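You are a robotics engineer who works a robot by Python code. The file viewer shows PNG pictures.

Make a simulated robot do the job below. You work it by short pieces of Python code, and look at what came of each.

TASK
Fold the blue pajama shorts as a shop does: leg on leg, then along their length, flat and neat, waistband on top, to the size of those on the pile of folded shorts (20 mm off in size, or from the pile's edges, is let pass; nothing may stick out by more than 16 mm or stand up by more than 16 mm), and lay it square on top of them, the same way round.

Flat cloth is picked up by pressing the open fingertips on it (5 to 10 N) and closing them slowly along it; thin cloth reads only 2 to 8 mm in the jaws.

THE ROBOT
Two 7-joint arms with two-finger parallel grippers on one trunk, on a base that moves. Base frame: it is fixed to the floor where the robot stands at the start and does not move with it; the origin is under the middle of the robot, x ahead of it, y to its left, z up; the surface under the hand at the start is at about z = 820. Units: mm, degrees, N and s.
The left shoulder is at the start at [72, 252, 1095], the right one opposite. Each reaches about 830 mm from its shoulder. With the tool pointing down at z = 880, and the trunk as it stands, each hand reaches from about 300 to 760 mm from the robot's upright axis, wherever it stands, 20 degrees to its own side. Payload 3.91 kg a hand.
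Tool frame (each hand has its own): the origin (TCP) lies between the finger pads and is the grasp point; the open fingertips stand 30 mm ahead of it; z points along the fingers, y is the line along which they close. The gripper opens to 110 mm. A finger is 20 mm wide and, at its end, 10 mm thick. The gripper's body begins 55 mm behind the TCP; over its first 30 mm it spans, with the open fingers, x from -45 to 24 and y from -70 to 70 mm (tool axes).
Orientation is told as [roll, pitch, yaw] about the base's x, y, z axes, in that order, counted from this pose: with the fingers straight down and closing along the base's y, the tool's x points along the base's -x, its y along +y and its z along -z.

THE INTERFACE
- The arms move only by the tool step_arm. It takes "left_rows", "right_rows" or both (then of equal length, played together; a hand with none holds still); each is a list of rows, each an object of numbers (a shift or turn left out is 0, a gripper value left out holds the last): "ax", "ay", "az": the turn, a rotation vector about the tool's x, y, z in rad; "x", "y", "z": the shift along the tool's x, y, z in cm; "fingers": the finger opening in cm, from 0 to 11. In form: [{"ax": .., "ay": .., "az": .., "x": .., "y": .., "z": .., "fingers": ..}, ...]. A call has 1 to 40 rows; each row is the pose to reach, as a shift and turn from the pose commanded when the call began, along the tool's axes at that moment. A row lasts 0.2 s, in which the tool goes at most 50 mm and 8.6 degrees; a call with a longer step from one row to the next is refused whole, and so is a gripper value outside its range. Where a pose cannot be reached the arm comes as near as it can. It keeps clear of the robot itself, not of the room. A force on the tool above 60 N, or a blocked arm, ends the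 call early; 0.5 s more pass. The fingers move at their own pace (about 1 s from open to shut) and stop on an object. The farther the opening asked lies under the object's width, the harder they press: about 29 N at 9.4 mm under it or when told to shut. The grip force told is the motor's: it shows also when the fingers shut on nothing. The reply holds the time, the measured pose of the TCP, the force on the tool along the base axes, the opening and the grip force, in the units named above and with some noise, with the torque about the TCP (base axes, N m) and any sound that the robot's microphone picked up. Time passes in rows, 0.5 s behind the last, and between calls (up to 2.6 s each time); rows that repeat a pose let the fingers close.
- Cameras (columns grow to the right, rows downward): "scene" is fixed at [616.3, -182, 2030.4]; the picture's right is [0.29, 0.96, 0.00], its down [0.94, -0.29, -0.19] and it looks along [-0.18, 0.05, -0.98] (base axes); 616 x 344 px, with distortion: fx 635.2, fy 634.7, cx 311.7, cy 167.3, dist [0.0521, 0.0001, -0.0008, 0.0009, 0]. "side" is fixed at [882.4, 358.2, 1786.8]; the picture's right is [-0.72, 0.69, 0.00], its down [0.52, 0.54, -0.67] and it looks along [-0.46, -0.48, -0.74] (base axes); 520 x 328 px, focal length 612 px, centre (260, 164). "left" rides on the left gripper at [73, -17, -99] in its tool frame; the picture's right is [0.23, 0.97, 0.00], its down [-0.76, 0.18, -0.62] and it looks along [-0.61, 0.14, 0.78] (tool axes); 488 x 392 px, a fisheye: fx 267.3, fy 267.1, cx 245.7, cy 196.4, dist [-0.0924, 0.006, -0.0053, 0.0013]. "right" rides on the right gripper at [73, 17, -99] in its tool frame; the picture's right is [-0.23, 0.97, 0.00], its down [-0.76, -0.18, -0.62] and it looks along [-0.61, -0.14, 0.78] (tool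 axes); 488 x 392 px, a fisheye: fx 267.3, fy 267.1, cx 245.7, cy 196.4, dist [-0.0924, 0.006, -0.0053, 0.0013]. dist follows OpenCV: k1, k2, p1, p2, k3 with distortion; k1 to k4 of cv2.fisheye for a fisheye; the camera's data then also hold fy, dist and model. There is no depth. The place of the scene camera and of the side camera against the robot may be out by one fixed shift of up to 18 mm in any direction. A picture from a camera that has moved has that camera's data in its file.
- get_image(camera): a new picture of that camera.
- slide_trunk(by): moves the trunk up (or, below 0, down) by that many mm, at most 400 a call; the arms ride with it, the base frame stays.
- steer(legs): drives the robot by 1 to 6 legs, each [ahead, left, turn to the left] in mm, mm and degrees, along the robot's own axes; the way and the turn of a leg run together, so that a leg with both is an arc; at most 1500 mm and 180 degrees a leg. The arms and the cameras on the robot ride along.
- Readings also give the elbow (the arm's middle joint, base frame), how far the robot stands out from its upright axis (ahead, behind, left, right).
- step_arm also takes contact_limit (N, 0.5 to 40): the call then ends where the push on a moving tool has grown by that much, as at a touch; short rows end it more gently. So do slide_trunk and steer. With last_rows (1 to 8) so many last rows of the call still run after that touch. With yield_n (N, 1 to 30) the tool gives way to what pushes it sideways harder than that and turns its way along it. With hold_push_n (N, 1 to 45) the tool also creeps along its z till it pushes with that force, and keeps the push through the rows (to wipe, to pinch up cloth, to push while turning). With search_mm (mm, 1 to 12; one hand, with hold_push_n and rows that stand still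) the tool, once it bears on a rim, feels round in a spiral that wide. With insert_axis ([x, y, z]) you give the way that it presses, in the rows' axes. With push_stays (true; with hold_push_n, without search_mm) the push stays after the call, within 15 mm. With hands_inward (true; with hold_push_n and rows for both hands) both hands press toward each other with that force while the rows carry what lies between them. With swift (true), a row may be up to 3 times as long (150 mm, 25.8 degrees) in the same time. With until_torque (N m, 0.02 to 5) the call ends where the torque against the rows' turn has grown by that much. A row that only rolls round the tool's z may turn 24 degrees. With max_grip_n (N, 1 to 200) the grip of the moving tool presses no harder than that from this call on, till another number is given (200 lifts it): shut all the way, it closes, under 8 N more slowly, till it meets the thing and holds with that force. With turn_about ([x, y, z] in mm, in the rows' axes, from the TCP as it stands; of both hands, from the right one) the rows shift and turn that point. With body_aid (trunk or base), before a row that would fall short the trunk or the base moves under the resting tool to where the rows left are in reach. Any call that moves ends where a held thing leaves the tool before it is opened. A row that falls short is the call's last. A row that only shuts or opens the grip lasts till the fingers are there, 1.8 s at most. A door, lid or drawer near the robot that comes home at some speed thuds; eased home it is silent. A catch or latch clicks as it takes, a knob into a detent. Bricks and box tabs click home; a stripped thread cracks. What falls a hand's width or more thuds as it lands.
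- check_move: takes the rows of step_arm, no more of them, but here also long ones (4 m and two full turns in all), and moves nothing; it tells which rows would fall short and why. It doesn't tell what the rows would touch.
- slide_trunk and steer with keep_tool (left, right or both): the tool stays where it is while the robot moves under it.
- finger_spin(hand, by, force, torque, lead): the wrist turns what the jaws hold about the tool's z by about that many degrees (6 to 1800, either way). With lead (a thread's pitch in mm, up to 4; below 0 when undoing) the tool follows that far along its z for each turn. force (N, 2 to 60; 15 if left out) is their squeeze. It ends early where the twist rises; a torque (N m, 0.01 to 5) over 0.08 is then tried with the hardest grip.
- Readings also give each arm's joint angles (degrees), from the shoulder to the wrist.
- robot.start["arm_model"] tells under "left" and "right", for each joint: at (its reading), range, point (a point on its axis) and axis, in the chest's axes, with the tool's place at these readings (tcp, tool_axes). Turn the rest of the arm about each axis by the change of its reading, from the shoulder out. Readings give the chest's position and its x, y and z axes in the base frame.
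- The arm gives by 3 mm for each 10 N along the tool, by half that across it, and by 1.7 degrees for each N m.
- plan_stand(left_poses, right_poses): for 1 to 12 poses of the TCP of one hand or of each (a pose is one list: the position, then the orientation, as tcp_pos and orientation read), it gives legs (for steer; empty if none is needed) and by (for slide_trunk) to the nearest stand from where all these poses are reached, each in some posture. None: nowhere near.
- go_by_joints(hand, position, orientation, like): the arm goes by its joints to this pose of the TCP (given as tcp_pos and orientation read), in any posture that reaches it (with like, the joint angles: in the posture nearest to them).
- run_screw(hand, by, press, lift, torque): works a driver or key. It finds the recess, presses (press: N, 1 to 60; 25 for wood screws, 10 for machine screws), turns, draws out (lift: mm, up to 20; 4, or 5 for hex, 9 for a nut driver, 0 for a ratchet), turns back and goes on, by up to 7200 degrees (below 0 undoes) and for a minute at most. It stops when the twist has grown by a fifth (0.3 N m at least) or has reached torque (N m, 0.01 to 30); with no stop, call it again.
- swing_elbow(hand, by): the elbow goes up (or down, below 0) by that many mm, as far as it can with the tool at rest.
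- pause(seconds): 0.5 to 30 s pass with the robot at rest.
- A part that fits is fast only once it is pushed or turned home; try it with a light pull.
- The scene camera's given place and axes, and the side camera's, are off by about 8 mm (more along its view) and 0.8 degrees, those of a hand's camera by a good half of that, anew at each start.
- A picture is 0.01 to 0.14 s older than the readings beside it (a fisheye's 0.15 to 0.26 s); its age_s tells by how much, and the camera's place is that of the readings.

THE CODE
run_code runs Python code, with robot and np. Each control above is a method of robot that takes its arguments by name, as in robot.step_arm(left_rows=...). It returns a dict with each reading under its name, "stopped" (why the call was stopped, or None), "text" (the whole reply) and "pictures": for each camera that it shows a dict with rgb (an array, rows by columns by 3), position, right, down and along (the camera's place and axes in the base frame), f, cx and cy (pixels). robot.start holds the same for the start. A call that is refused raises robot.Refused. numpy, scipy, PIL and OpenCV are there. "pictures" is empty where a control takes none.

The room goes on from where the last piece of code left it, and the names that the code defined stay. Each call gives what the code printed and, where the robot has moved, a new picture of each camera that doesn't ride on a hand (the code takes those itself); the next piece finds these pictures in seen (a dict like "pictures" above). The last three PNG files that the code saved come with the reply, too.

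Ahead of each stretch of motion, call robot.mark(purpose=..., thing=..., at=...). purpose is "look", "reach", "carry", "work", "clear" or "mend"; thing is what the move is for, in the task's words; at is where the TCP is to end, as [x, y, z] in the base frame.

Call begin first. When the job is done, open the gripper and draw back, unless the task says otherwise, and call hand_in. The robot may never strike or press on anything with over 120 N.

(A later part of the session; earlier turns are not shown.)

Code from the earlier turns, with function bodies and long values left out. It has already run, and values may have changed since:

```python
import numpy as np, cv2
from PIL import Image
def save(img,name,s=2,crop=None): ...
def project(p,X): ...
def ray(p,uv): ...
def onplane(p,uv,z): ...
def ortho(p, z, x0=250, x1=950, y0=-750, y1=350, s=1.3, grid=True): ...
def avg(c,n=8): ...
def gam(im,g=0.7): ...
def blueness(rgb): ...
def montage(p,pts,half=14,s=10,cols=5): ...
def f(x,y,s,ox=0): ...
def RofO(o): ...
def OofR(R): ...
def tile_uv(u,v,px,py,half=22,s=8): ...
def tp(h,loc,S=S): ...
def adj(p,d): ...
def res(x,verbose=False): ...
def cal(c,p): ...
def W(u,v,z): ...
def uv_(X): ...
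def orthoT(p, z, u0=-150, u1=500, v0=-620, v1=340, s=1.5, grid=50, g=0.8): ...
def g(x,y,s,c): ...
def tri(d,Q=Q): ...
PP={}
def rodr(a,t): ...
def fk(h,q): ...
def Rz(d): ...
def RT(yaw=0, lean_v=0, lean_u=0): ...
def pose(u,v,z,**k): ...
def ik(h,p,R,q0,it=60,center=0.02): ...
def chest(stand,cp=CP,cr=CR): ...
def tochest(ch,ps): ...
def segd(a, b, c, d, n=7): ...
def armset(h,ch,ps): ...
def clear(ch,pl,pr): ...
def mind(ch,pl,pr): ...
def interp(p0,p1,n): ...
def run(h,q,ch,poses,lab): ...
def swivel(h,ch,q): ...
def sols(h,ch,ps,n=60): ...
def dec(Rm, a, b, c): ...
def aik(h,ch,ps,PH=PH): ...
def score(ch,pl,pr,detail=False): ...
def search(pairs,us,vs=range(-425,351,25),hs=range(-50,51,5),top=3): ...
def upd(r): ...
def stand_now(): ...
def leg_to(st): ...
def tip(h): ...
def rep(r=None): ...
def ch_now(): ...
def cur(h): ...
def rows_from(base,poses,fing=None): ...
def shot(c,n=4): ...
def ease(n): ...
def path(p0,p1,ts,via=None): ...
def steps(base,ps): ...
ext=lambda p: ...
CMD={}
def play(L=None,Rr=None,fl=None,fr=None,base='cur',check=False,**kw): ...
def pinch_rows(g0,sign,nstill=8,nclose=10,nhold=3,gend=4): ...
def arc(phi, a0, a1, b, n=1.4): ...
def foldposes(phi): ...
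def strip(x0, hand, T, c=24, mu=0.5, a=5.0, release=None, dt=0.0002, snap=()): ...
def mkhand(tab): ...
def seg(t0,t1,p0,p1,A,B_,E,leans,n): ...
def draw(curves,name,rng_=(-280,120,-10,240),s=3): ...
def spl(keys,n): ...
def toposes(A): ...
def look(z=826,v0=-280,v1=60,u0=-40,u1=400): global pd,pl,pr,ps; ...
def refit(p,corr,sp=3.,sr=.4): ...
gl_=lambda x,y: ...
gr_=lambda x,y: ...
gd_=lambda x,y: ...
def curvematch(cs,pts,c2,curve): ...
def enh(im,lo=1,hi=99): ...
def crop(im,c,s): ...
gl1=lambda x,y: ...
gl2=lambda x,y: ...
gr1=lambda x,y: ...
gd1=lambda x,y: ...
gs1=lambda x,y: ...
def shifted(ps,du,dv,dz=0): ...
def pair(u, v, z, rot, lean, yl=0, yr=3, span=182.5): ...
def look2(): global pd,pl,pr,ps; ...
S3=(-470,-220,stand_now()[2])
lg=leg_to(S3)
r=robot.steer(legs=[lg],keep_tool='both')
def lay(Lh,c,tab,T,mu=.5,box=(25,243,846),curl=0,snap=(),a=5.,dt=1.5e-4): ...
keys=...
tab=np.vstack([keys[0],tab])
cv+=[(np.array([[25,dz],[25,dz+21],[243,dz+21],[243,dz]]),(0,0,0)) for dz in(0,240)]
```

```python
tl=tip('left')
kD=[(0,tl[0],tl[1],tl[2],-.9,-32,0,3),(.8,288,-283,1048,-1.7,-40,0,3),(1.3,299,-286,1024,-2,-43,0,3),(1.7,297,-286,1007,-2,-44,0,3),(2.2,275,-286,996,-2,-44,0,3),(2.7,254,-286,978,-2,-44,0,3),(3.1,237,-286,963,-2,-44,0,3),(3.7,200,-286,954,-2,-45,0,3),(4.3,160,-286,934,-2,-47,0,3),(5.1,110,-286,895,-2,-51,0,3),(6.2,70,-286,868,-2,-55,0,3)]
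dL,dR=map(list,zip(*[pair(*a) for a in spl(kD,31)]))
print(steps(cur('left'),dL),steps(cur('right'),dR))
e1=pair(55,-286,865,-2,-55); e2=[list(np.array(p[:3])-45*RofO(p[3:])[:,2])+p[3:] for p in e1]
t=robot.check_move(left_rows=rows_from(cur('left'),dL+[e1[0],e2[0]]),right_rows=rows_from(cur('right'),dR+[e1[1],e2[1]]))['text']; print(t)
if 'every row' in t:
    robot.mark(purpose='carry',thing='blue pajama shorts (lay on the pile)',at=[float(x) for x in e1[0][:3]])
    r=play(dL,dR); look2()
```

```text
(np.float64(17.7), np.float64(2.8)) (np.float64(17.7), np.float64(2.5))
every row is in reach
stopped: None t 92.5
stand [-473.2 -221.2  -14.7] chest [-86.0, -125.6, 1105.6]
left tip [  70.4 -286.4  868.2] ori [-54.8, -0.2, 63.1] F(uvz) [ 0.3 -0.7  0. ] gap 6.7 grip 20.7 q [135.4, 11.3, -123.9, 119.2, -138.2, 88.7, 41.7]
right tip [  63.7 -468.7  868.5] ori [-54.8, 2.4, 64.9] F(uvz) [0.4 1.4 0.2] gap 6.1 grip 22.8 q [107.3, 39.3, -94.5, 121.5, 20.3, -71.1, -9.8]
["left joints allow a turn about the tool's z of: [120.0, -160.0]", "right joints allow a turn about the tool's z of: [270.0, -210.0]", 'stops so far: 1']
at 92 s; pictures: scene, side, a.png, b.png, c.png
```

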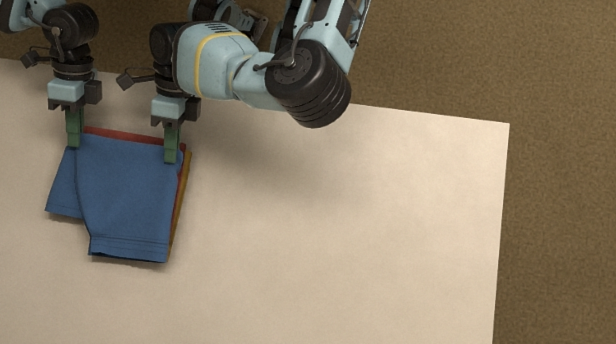

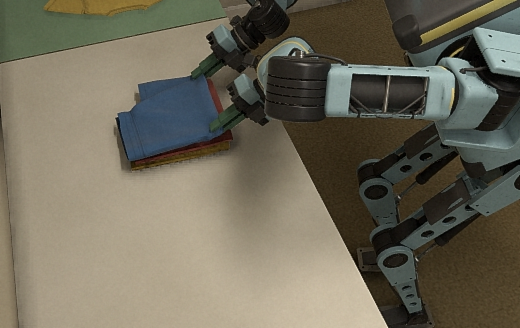

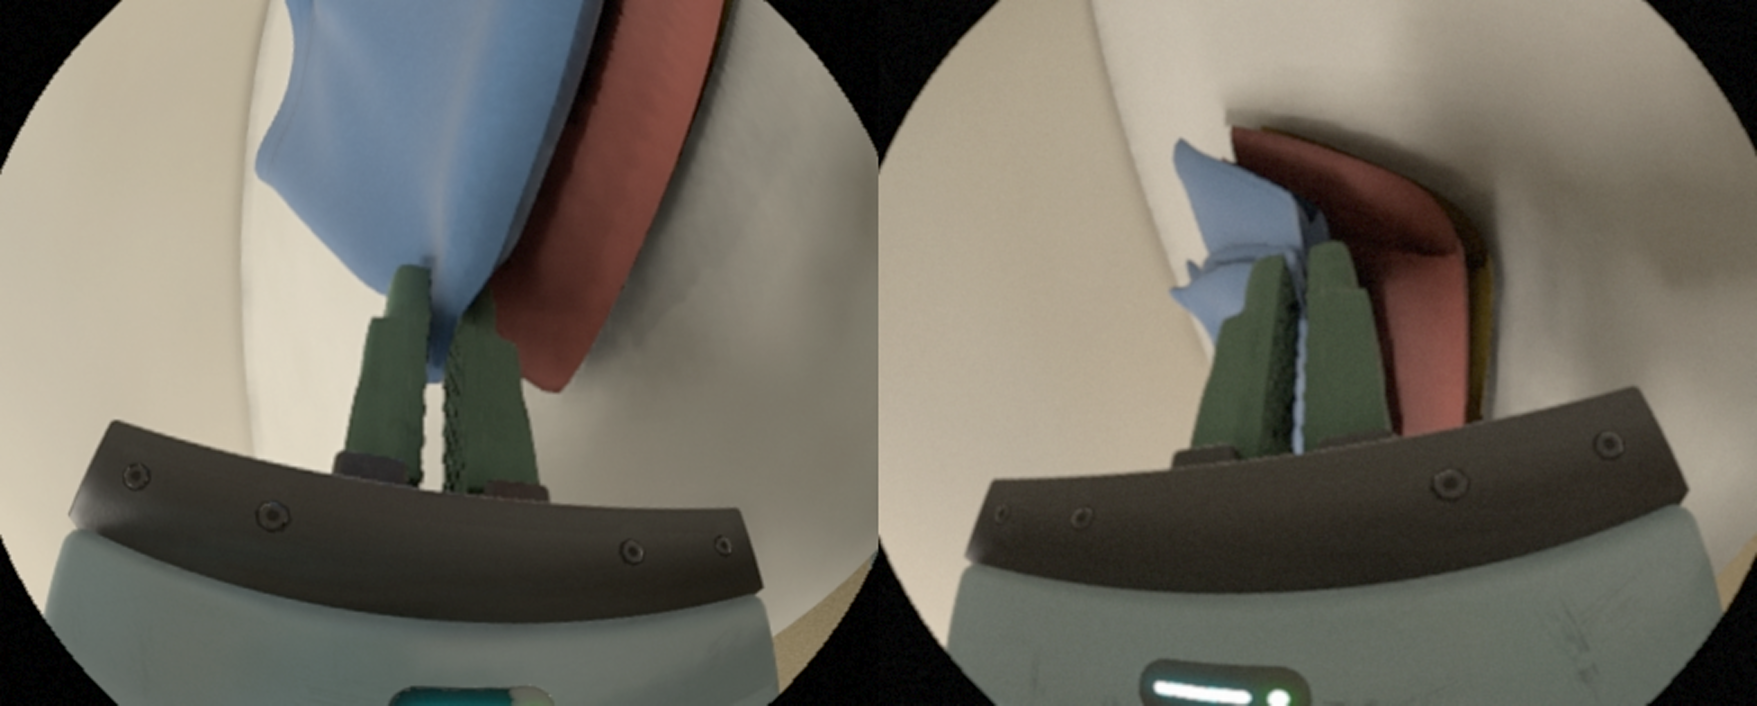

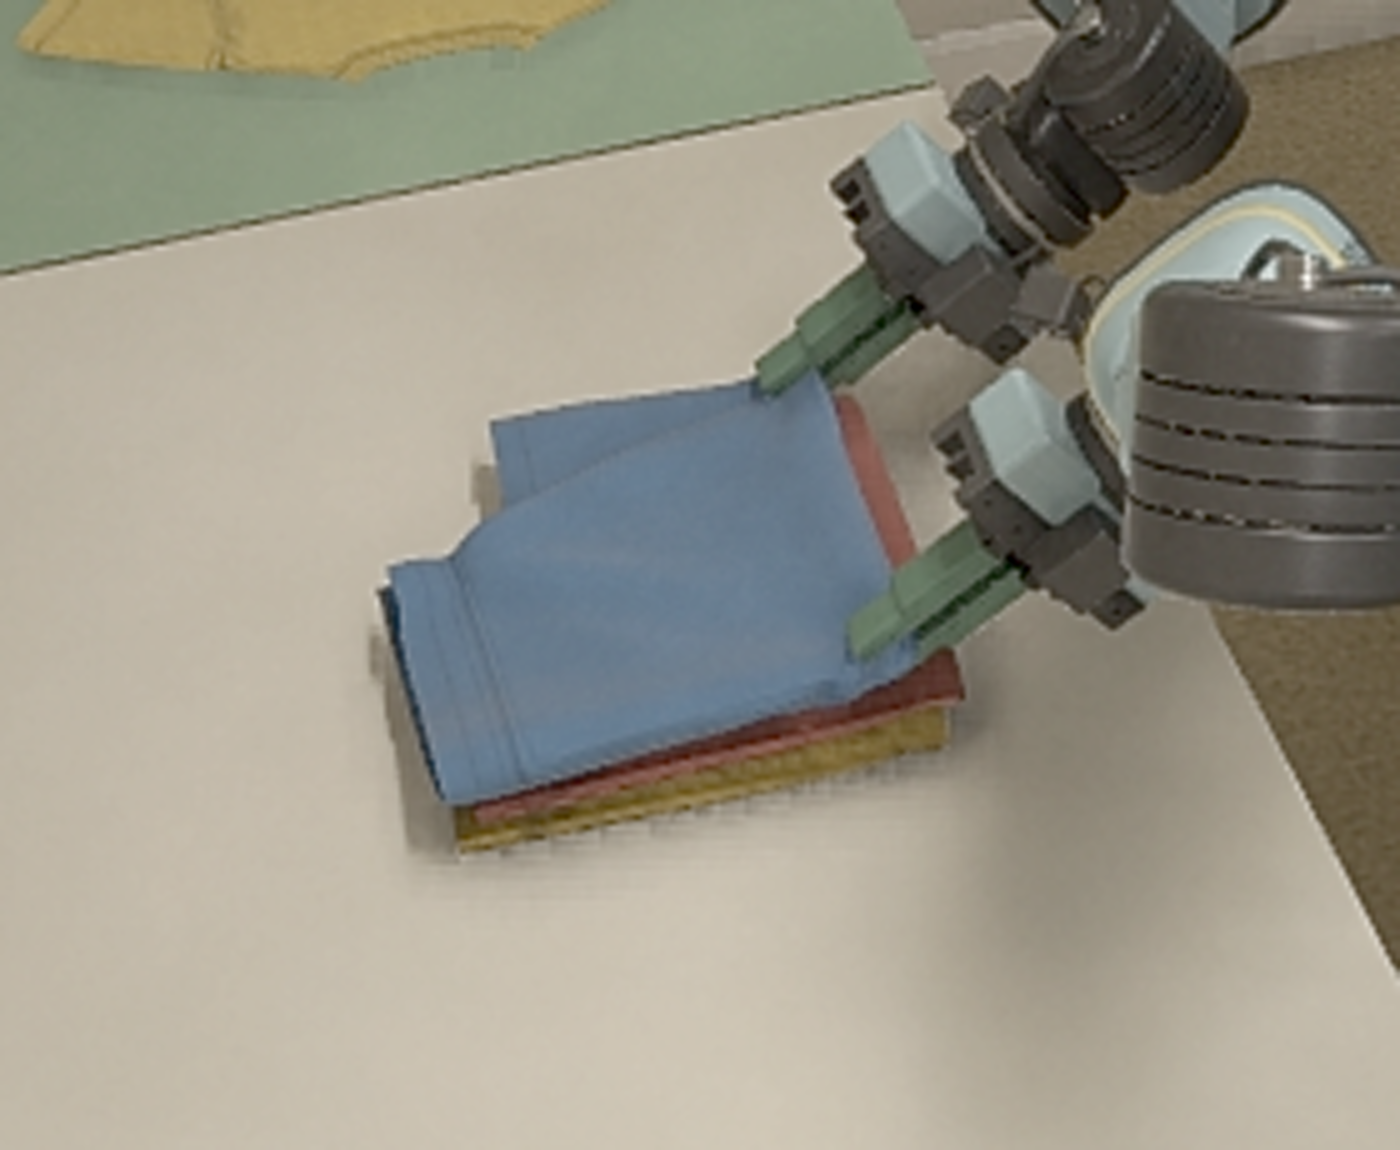

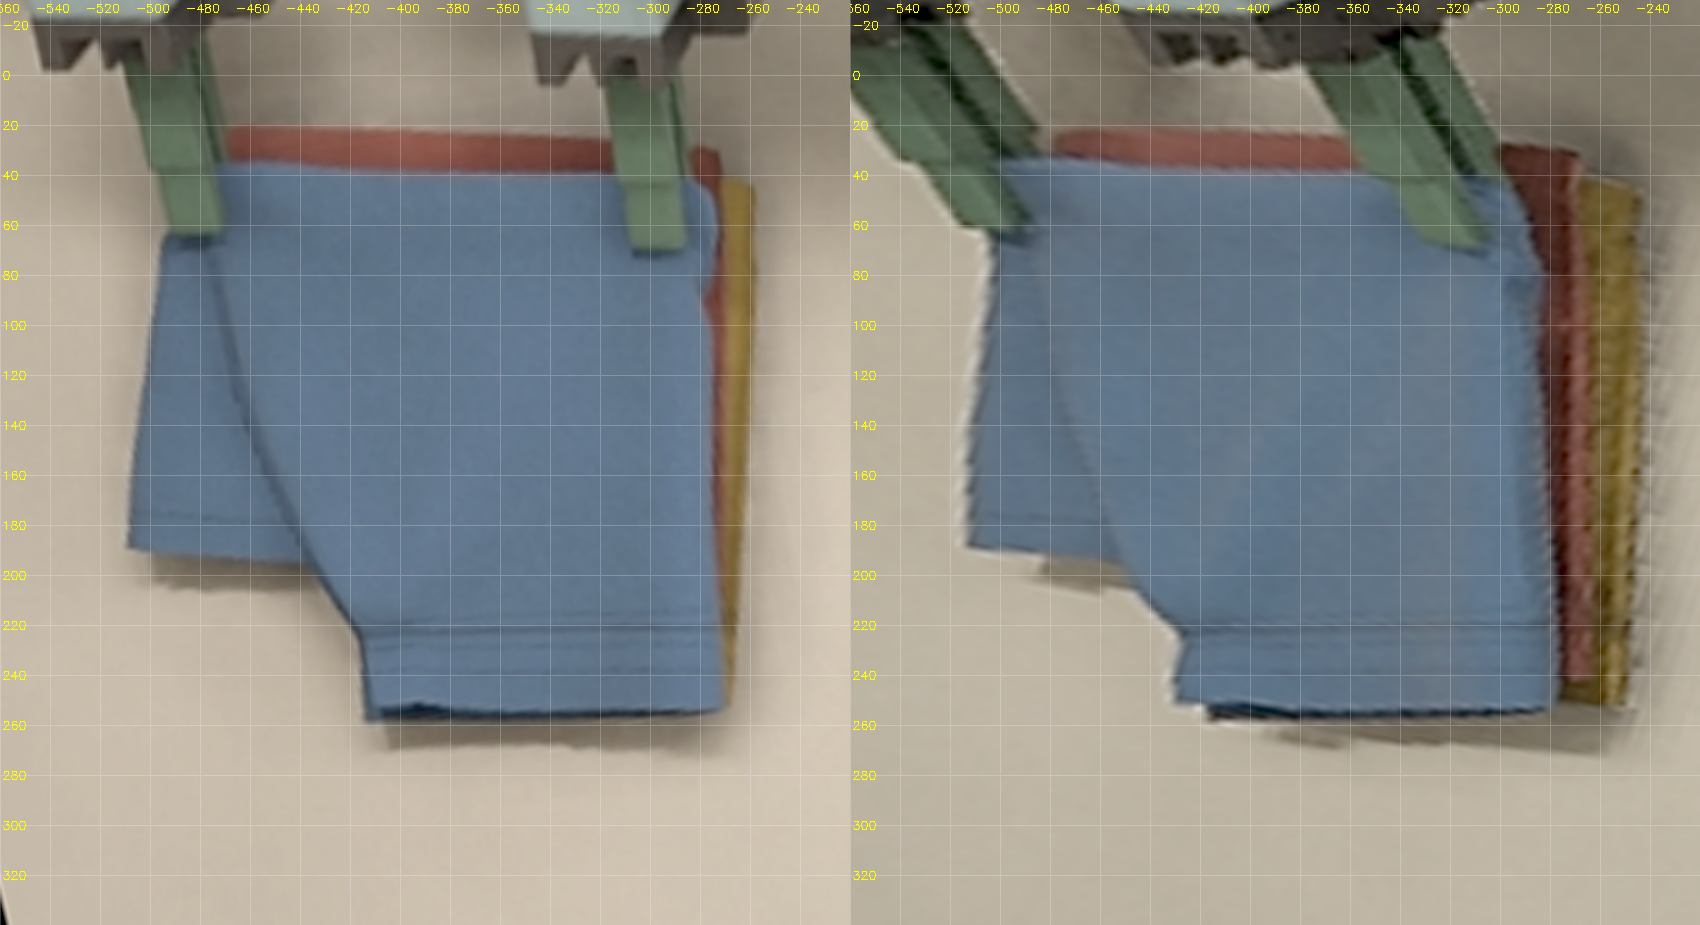

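```python
e1=pair(58,-286.5,865,-3.5,-55)
pL=path(CMD['left'],e1[0],ease(5)); pR=path(CMD['right'],e1[1],ease(5))
def rel(p,y,z):
    R=RofO(p[3:]); return list(np.array(p[:3])+y*R[:,1]+z*R[:,2])+list(p[3:])
t=robot.check_move(left_rows=rows_from(CMD['left'],pL+[rel(e1[0],-17,0),rel(e1[0],-17,-55)]),right_rows=rows_from(CMD['right'],pR+[rel(e1[1],-17,0),rel(e1[1],-17,-55)]))['text']; print(t)
assert 'every row' in t
r=play(pL,pR,base='cmd')
ps_=shot('scene'); Image.fromarray(orthoT(ps_,855,u0=-30,u1=300,v0=-560,v1=-220,s=2.5,grid=20,g=.65)).save('before.png')
robot.mark(purpose='clear',thing='blue pajama shorts (let go on the pile)',at=[float(x) for x in rel(e1[0],-17,-55)[:3]])
gs=[14,22,31,40,40]+[40]*6; ys=[-4,-8,-12.5,-17,-17]+[-17]*6; zs=[0,0,0,0,-3]+list(-3-52*ease(6))
r=play([rel(e1[0],y,z) for y,z in zip(ys,zs)],[rel(e1[1],y,z) for y,z in zip(ys,zs)],gs,gs,base='cmd'); look2()
```

```text
every row is in reach
stopped: None t 93.8
stand [-473.2 -221.2  -14.7] chest [-86.0, -125.5, 1105.6]
left tip [  58.5 -286.8  865.2] ori [-55.0, -0.1, 61.7] F(uvz) [ 0.4 -0.1  0.3] gap 6.8 grip 19.7 q [135.6, 10.5, -124.7, 121.2, -139.0, 89.3, 43.4]
right tip [  46.9 -468.5  865.9] ori [-55.0, 2.3, 63.5] F(uvz) [1.1 0.8 0.6] gap 6.1 grip 23.3 q [106.0, 39.9, -94.6, 124.7, 18.2, -74.6, -7.6]
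["left joints allow a turn about the tool's z of: [110.0, -160.0]", "right joints allow a turn about the tool's z of: [260.0, -210.0]", 'stops so far: 1']
stopped: None t 96.3
stand [-473.2 -221.2  -14.7] chest [-86.3, -125.5, 1105.2]
left tip [  22.7 -284.9  910.7] ori [-55.1, -0.1, 61.6] F(uvz) [ 0.  -0.1  0.1] gap 40.0 grip 0.0 q [140.7, 10.3, -119.1, 128.2, -131.7, 94.5, 44.6]
right tip [  10.9 -465.8  911.3] ori [-54.8, 2.2, 63.4] F(uvz) [0.2 0.3 0.2] gap 40.5 grip 0.0 q [110.5, 42.4, -92.0, 134.1, 24.4, -81.7, -7.2]
["left joints allow a turn about the tool's z of: [140.0, -150.0]", "right joints allow a turn about the tool's z of: [260.0, -210.0]", 'stops so far: 1']
at 96 s; pictures: scene, side, a.png, b.png, c.png
```

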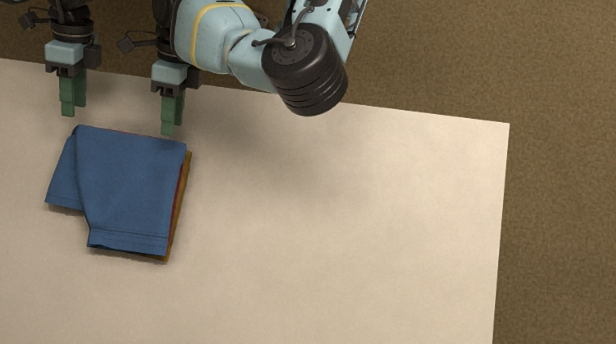

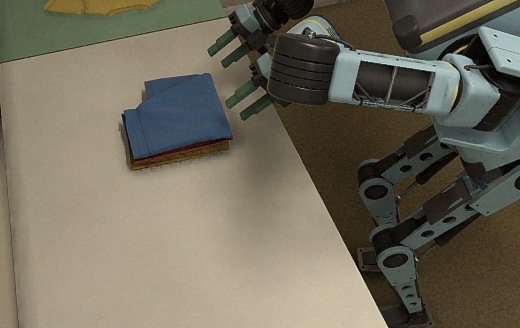

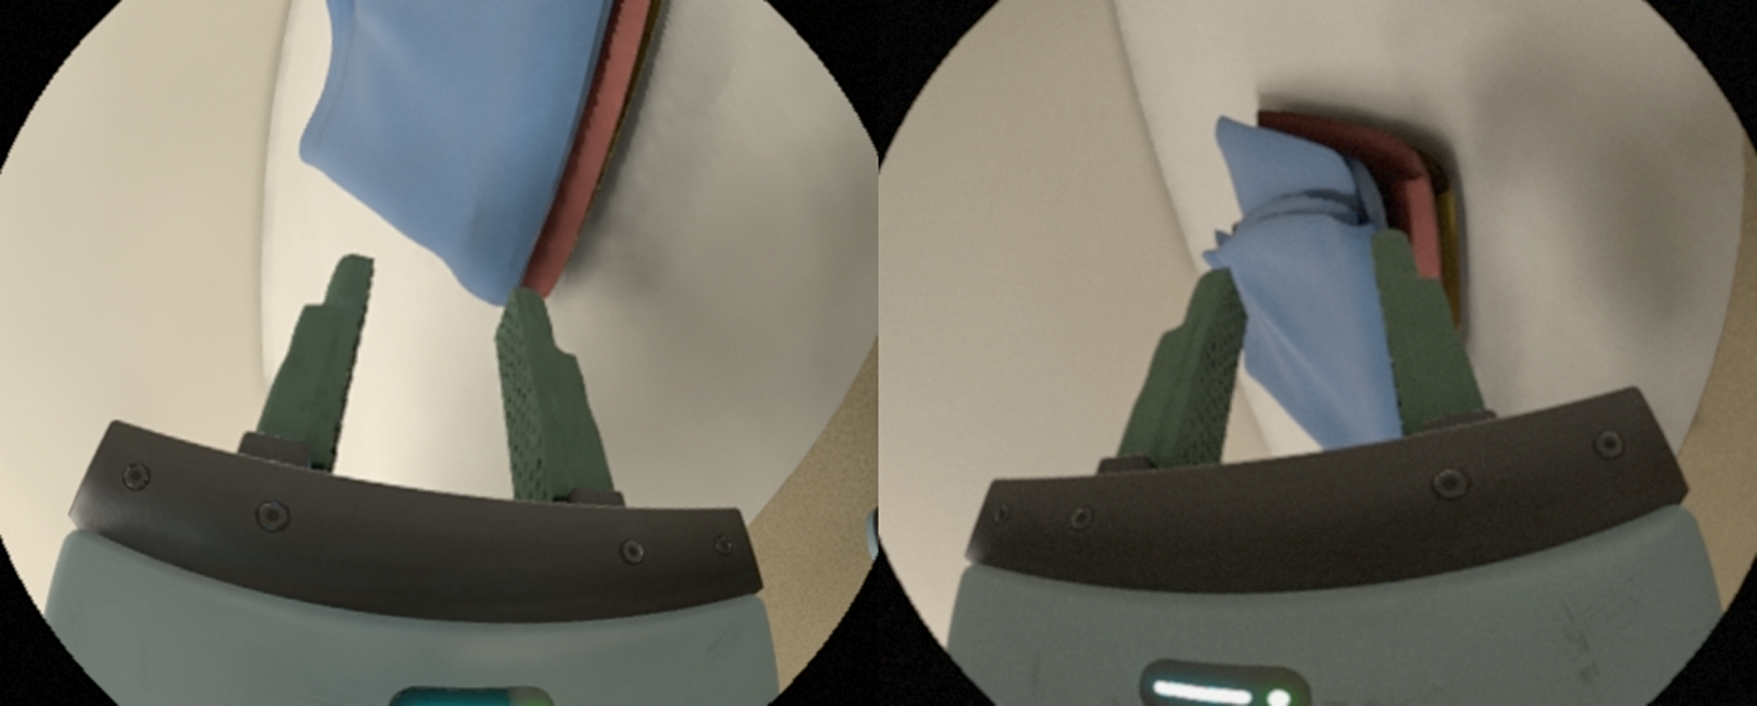

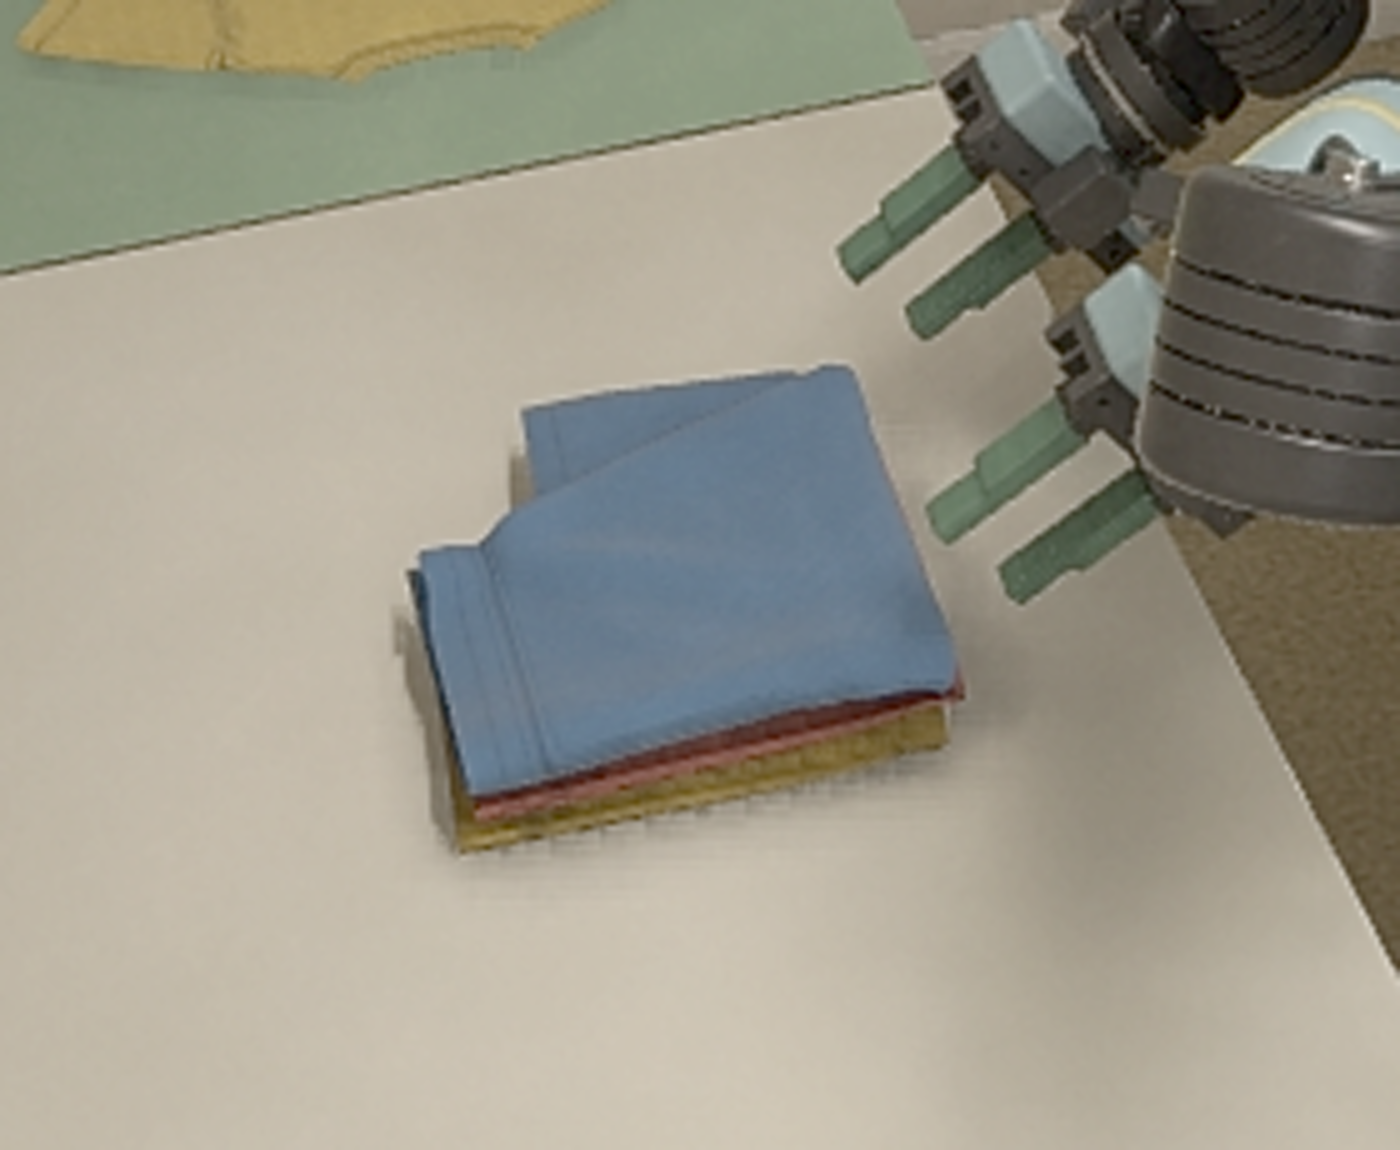

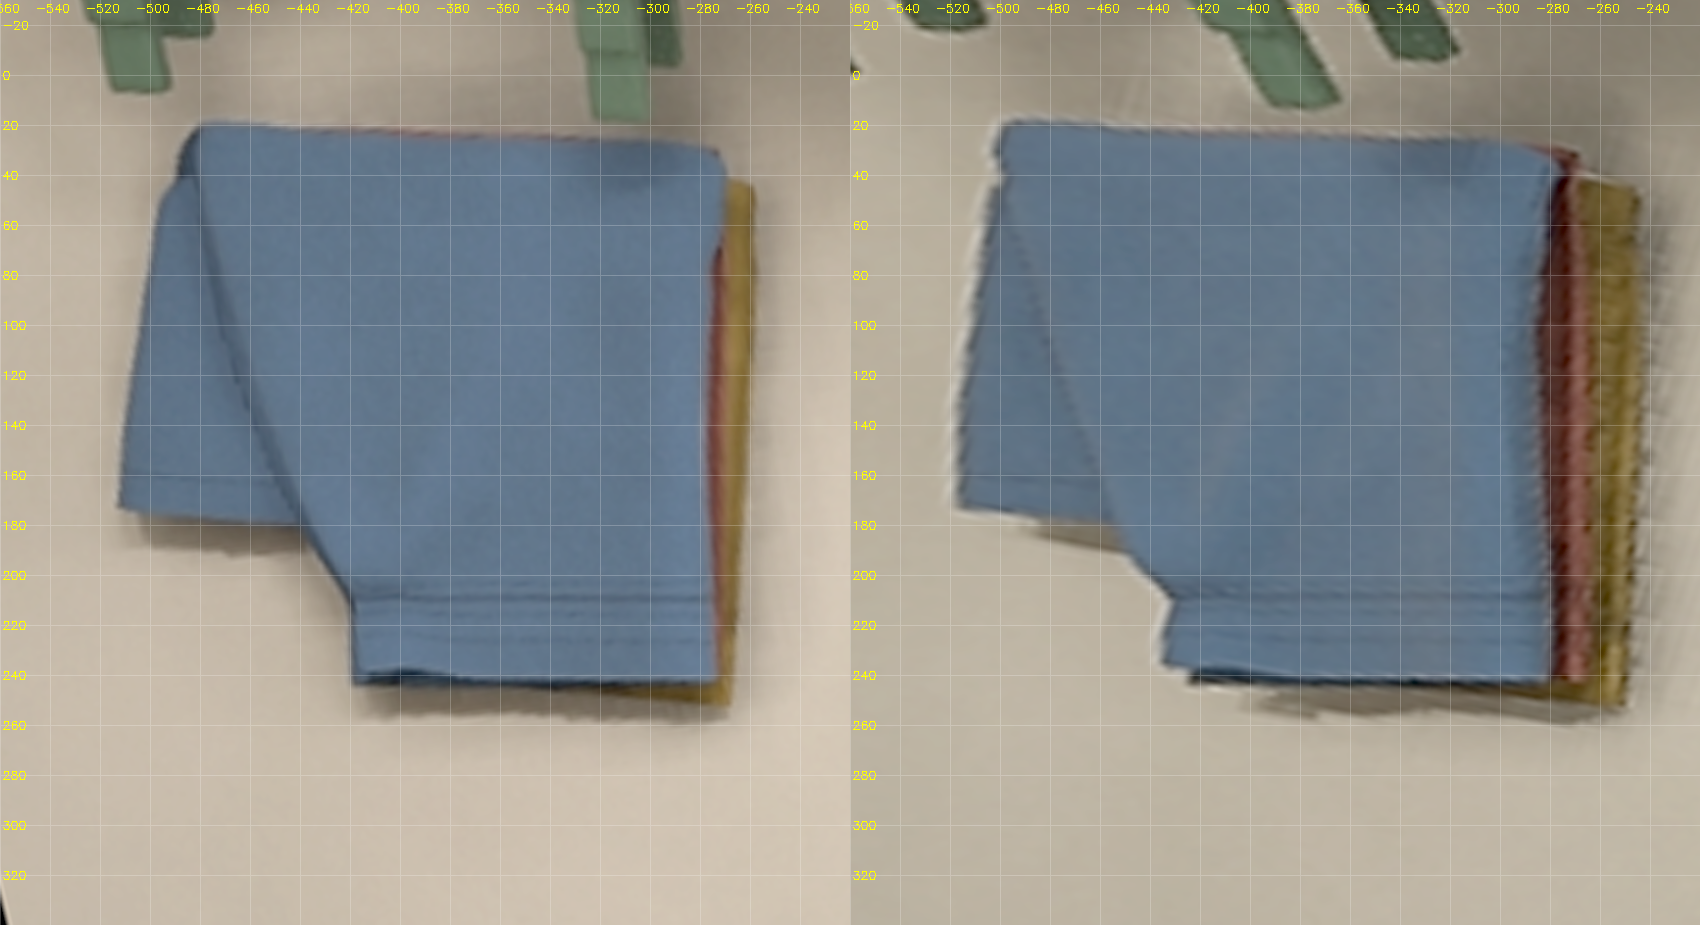

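```python
pl,pr,ps,pd=shot('left',12),shot('right',12),shot('scene',16),shot('side',16)
Image.fromarray(np.hstack([enh(crop(ps['rgb'],(35,115,205,275),5.5)),cv2.resize(enh(crop(pd['rgb'],(110,60,245,180),7.333)),(990,880))])).save('a.png')
save(gam(pr['rgb'],.55),'b.png',7,(160,40,350,260))
save(gam(pl['rgb'],.55),'c.png',6,(140,0,390,190))
for p in(pl,pr): print(uv_(p['position']).round(1))
```

```text
[ -78.8 -353.6  996.7]
[-104.9 -530.8  969. ]
at 96 s; pictures: a.png, b.png, c.png
```

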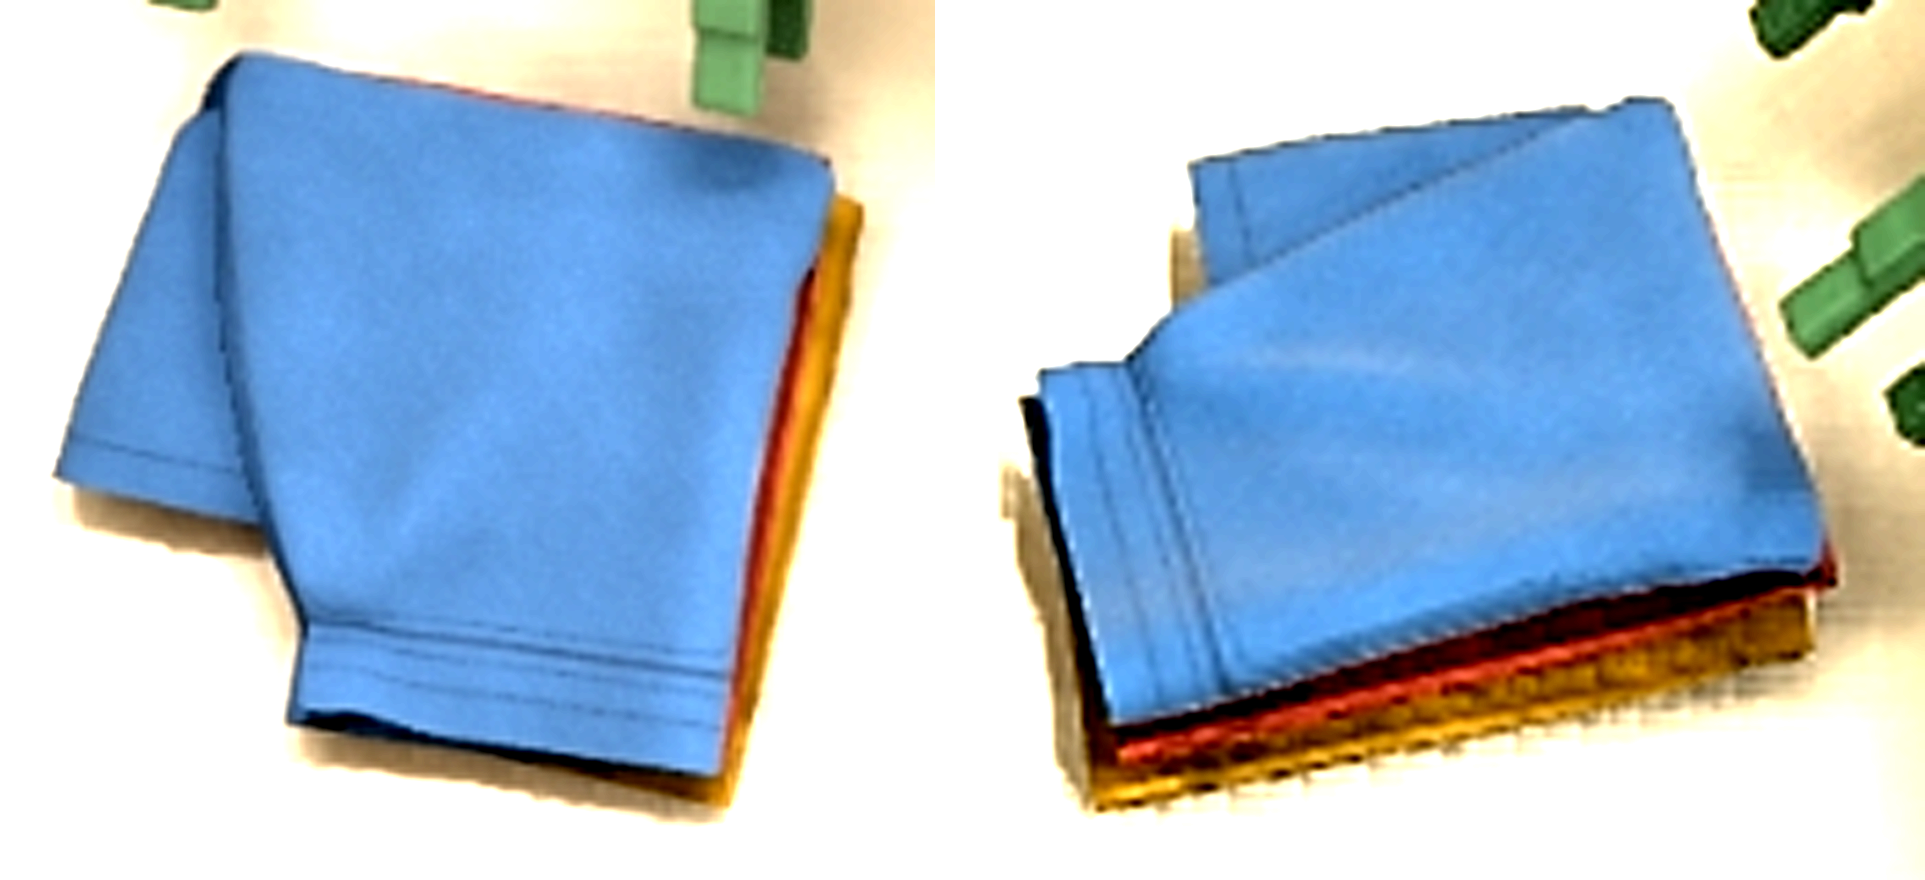

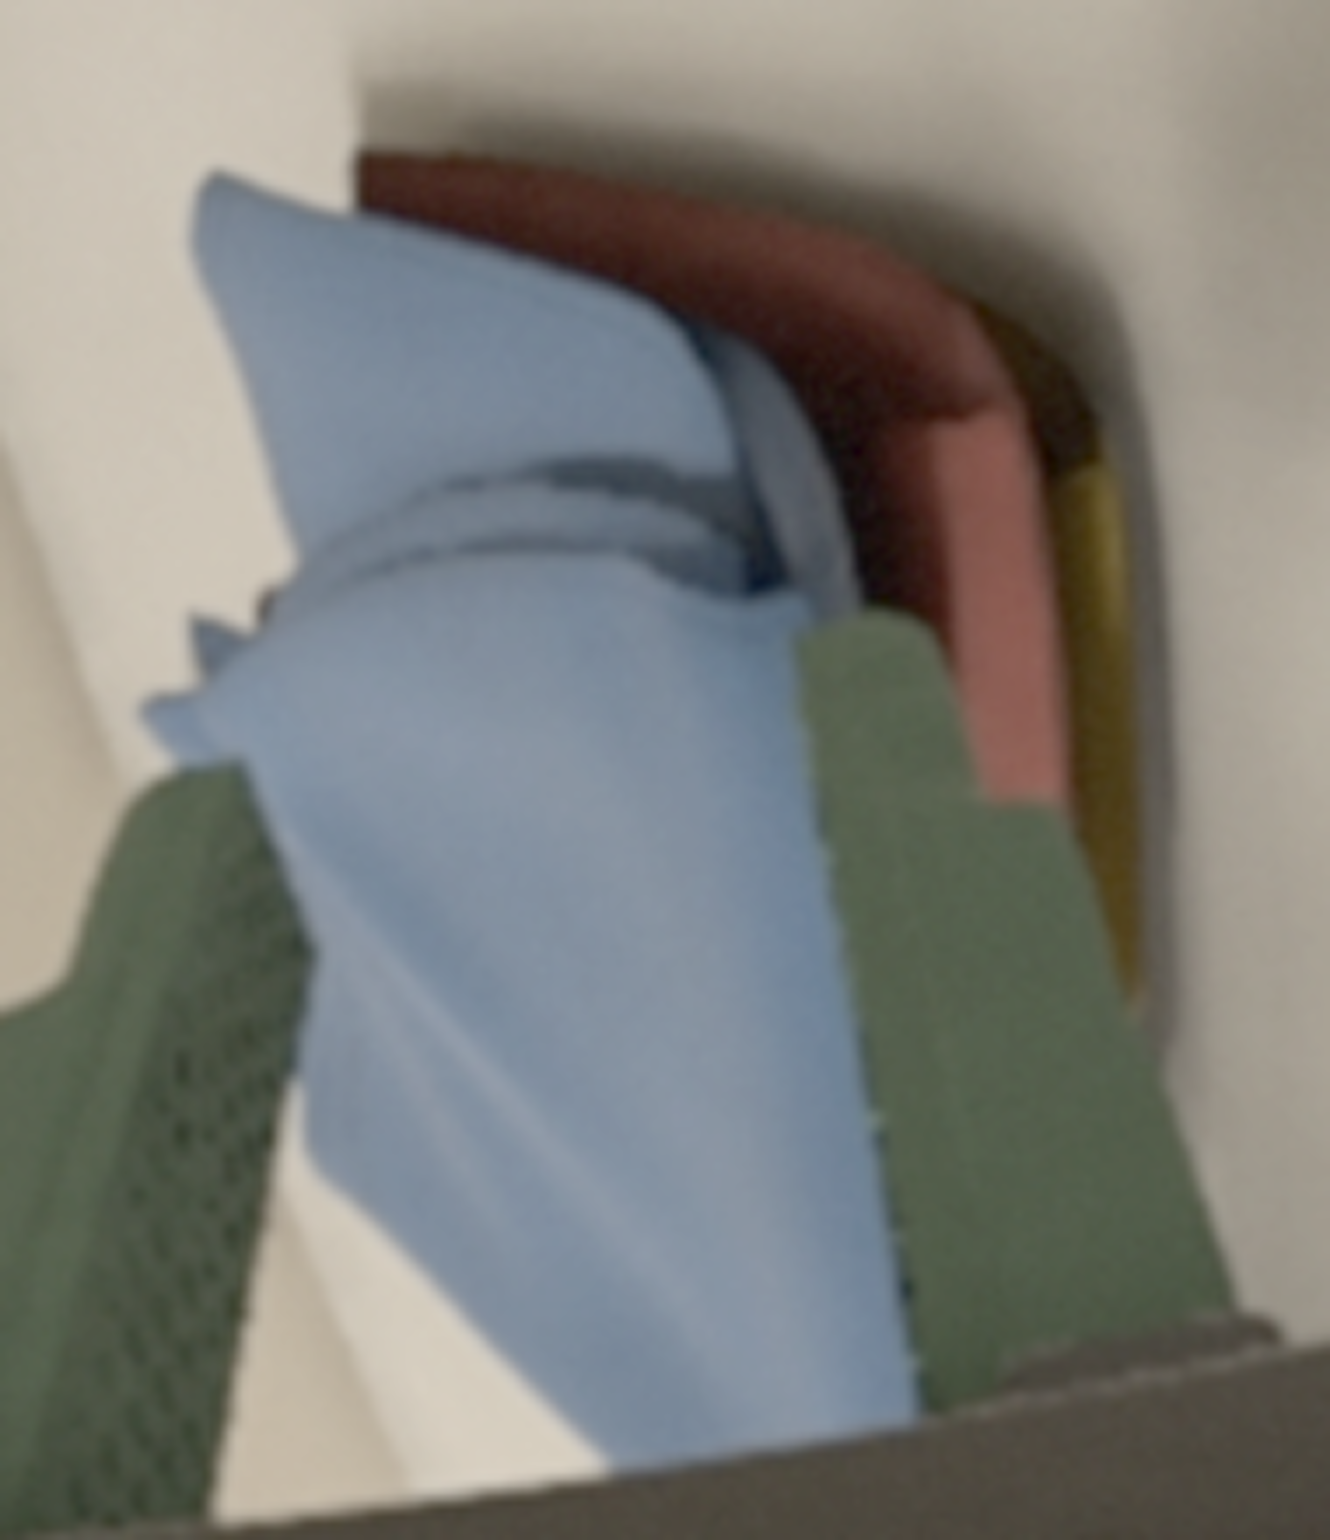

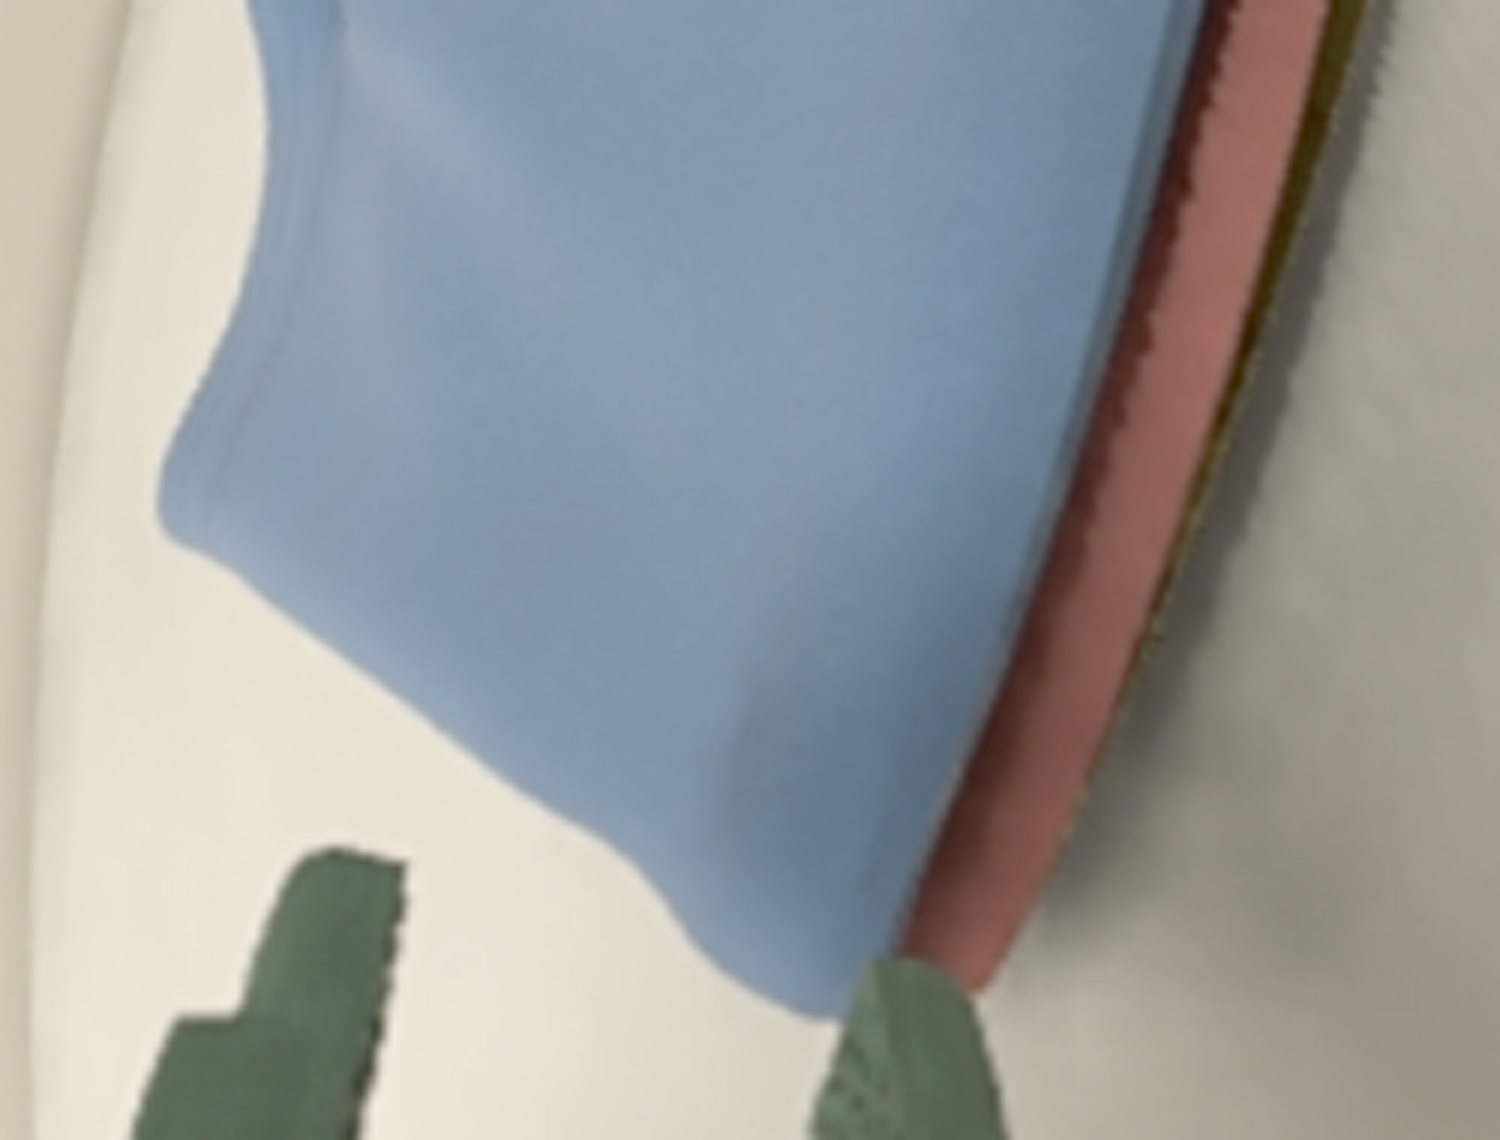

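```python
gs=lambda x,y:g(x,y,5.5,(35,115)); gd=lambda x,y:g(x-935,y,7.333,(110,60)); gR=lambda x,y:g(x,y,7,(160,40)); gL=lambda x,y:g(x,y,6,(140,0))
Qn={'side':pd,'scene':ps}
X,e=tri(dict(scene=gs(55,473),side=gd(1189,162)),Qn); hemc=X; print('hem corner',uv_(X).round(1),e.round(1))
X,e=tri(dict(scene=gs(288,722),side=gd(1020,398)),Qn); wl=X; print('lower waist corner',uv_(X).round(1),e.round(1))
X,e=tri(dict(scene=gs(298,708),side=gd(1039,371)),Qn); wt=X; print('top waist corner',uv_(X).round(1),e.round(1))
X,e=tri(dict(scene=gs(308,622),side=gd(1125,363)),Qn); print('top seam corner',uv_(X).round(1),e.round(1))
Qn['right']=refit(pr,[(hemc,gR(215,170)),(wl,gR(190,612)),(W(*PP['red_hemB']),gR(355,152)),(W(21,-479,845),gR(985,405))],sr=.6)
print('top waist corner, 3 cams',uv_(tri(dict(scene=gs(298,708),side=gd(1039,371),right=gR(138,712)),Qn)[0]).round(1))
topS=[gs(*a) for a in[(237,55),(226,100),(224,200),(230,300),(243,400),(262,490),(285,565),(308,622)]]
topD=[gd(*a) for a in[(1670,100),(1630,98),(1590,117),(1500,155),(1400,200),(1300,247),(1220,287),(1165,320),(1125,363)]]
topR=[gR(*a) for a in[(800,598),(740,600),(690,590),(635,558),(540,548),(420,562),(330,600),(250,650),(200,692)]]
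print('top edge side/scene\n',curvematch('side',topD[1:],'scene',topS))
print('top edge scene/right\n',curvematch('scene',topS,'right',topR))
lowR=[gR(*a) for a in[(765,555),(690,505),(560,478),(440,490),(350,535),(280,600)]]
lowS=[gs(*a) for a in[(207,100),(214,200),(218,300),(230,400),(255,500)]]
print('second edge\n',curvematch('scene',lowS,'right',lowR))
hemS=[gs(*a) for a in[(205,112),(180,135),(140,240),(100,345),(55,473)]]
print('hem side edge\n',curvematch('scene',hemS,'right',[gR(*a) for a in[(740,470),(715,380),(670,315),(560,265),(400,225),(300,205),(215,170)]]))
```

```text
hem corner [ 172.3 -509.8  853.3] [-0.   0.2  0.2 -0.1]
lower waist corner [ 243.4 -415.4  855.9] [ 0.  -0.1 -0.1  0. ]
top waist corner [ 237.8 -407.2  872.1] [ 0.1 -0.6 -0.7  0.2]
top seam corner [ 210.6 -413.   862.7] [-0.  0.  0. -0.]
refit [-1.1  1.  -1.9  0.2  0.5  0.6] [-0.1  0.2  0.3  0.9  0.5 -0.9 -0.2 -0.1]
top waist corner, 3 cams [ 237.6 -404.7  875.1]
top edge side/scene
 [[ 3.680e+01 -4.706e+02  8.740e+02  1.000e-01]
 [ 5.010e+01 -4.710e+02  8.695e+02  2.000e-01]
 [ 8.080e+01 -4.663e+02  8.660e+02  3.000e-01]
 [ 1.154e+02 -4.566e+02  8.650e+02  2.000e-01]
 [ 1.497e+02 -4.444e+02  8.655e+02  1.000e-01]
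 [ 1.772e+02 -4.308e+02  8.685e+02  1.000e-01]
 [ 1.961e+02 -4.198e+02  8.700e+02  2.000e-01]
 [ 2.107e+02 -4.132e+02  8.625e+02  1.000e-01]]
top edge scene/right
 [[ 2.670e+01 -4.689e+02  8.770e+02  1.000e-01]
 [ 4.240e+01 -4.696e+02  8.765e+02  2.000e-01]
 [ 7.610e+01 -4.636e+02  8.760e+02  2.000e-01]
 [ 1.096e+02 -4.536e+02  8.790e+02  1.000e-01]
 [ 1.421e+02 -4.425e+02  8.795e+02  1.800e+00]
 [ 1.706e+02 -4.303e+02  8.795e+02  2.100e+00]
 [ 1.936e+02 -4.196e+02  8.750e+02  1.000e+00]
 [ 2.102e+02 -4.158e+02  8.550e+02  1.000e-01]]
second edge
 [[ 4.290e+01 -4.765e+02  8.750e+02  2.000e-01]
 [ 7.530e+01 -4.702e+02  8.680e+02  2.000e-01]
 [ 1.089e+02 -4.616e+02  8.690e+02  1.000e-01]
 [ 1.409e+02 -4.535e+02  8.625e+02  2.400e+00]
 [ 1.719e+02 -4.437e+02  8.490e+02  2.200e+00]]
hem side edge
 [[ 4.430e+01 -4.829e+02  8.595e+02  2.000e-01]
 [ 5.310e+01 -4.901e+02  8.585e+02  1.000e-01]
 [ 9.040e+01 -4.969e+02  8.565e+02  2.000e-01]
 [ 1.277e+02 -5.024e+02  8.570e+02  2.000e-01]
 [ 1.720e+02 -5.099e+02  8.530e+02  2.000e-01]]
at 96 s; pictures: none, as the robot has not moved
```

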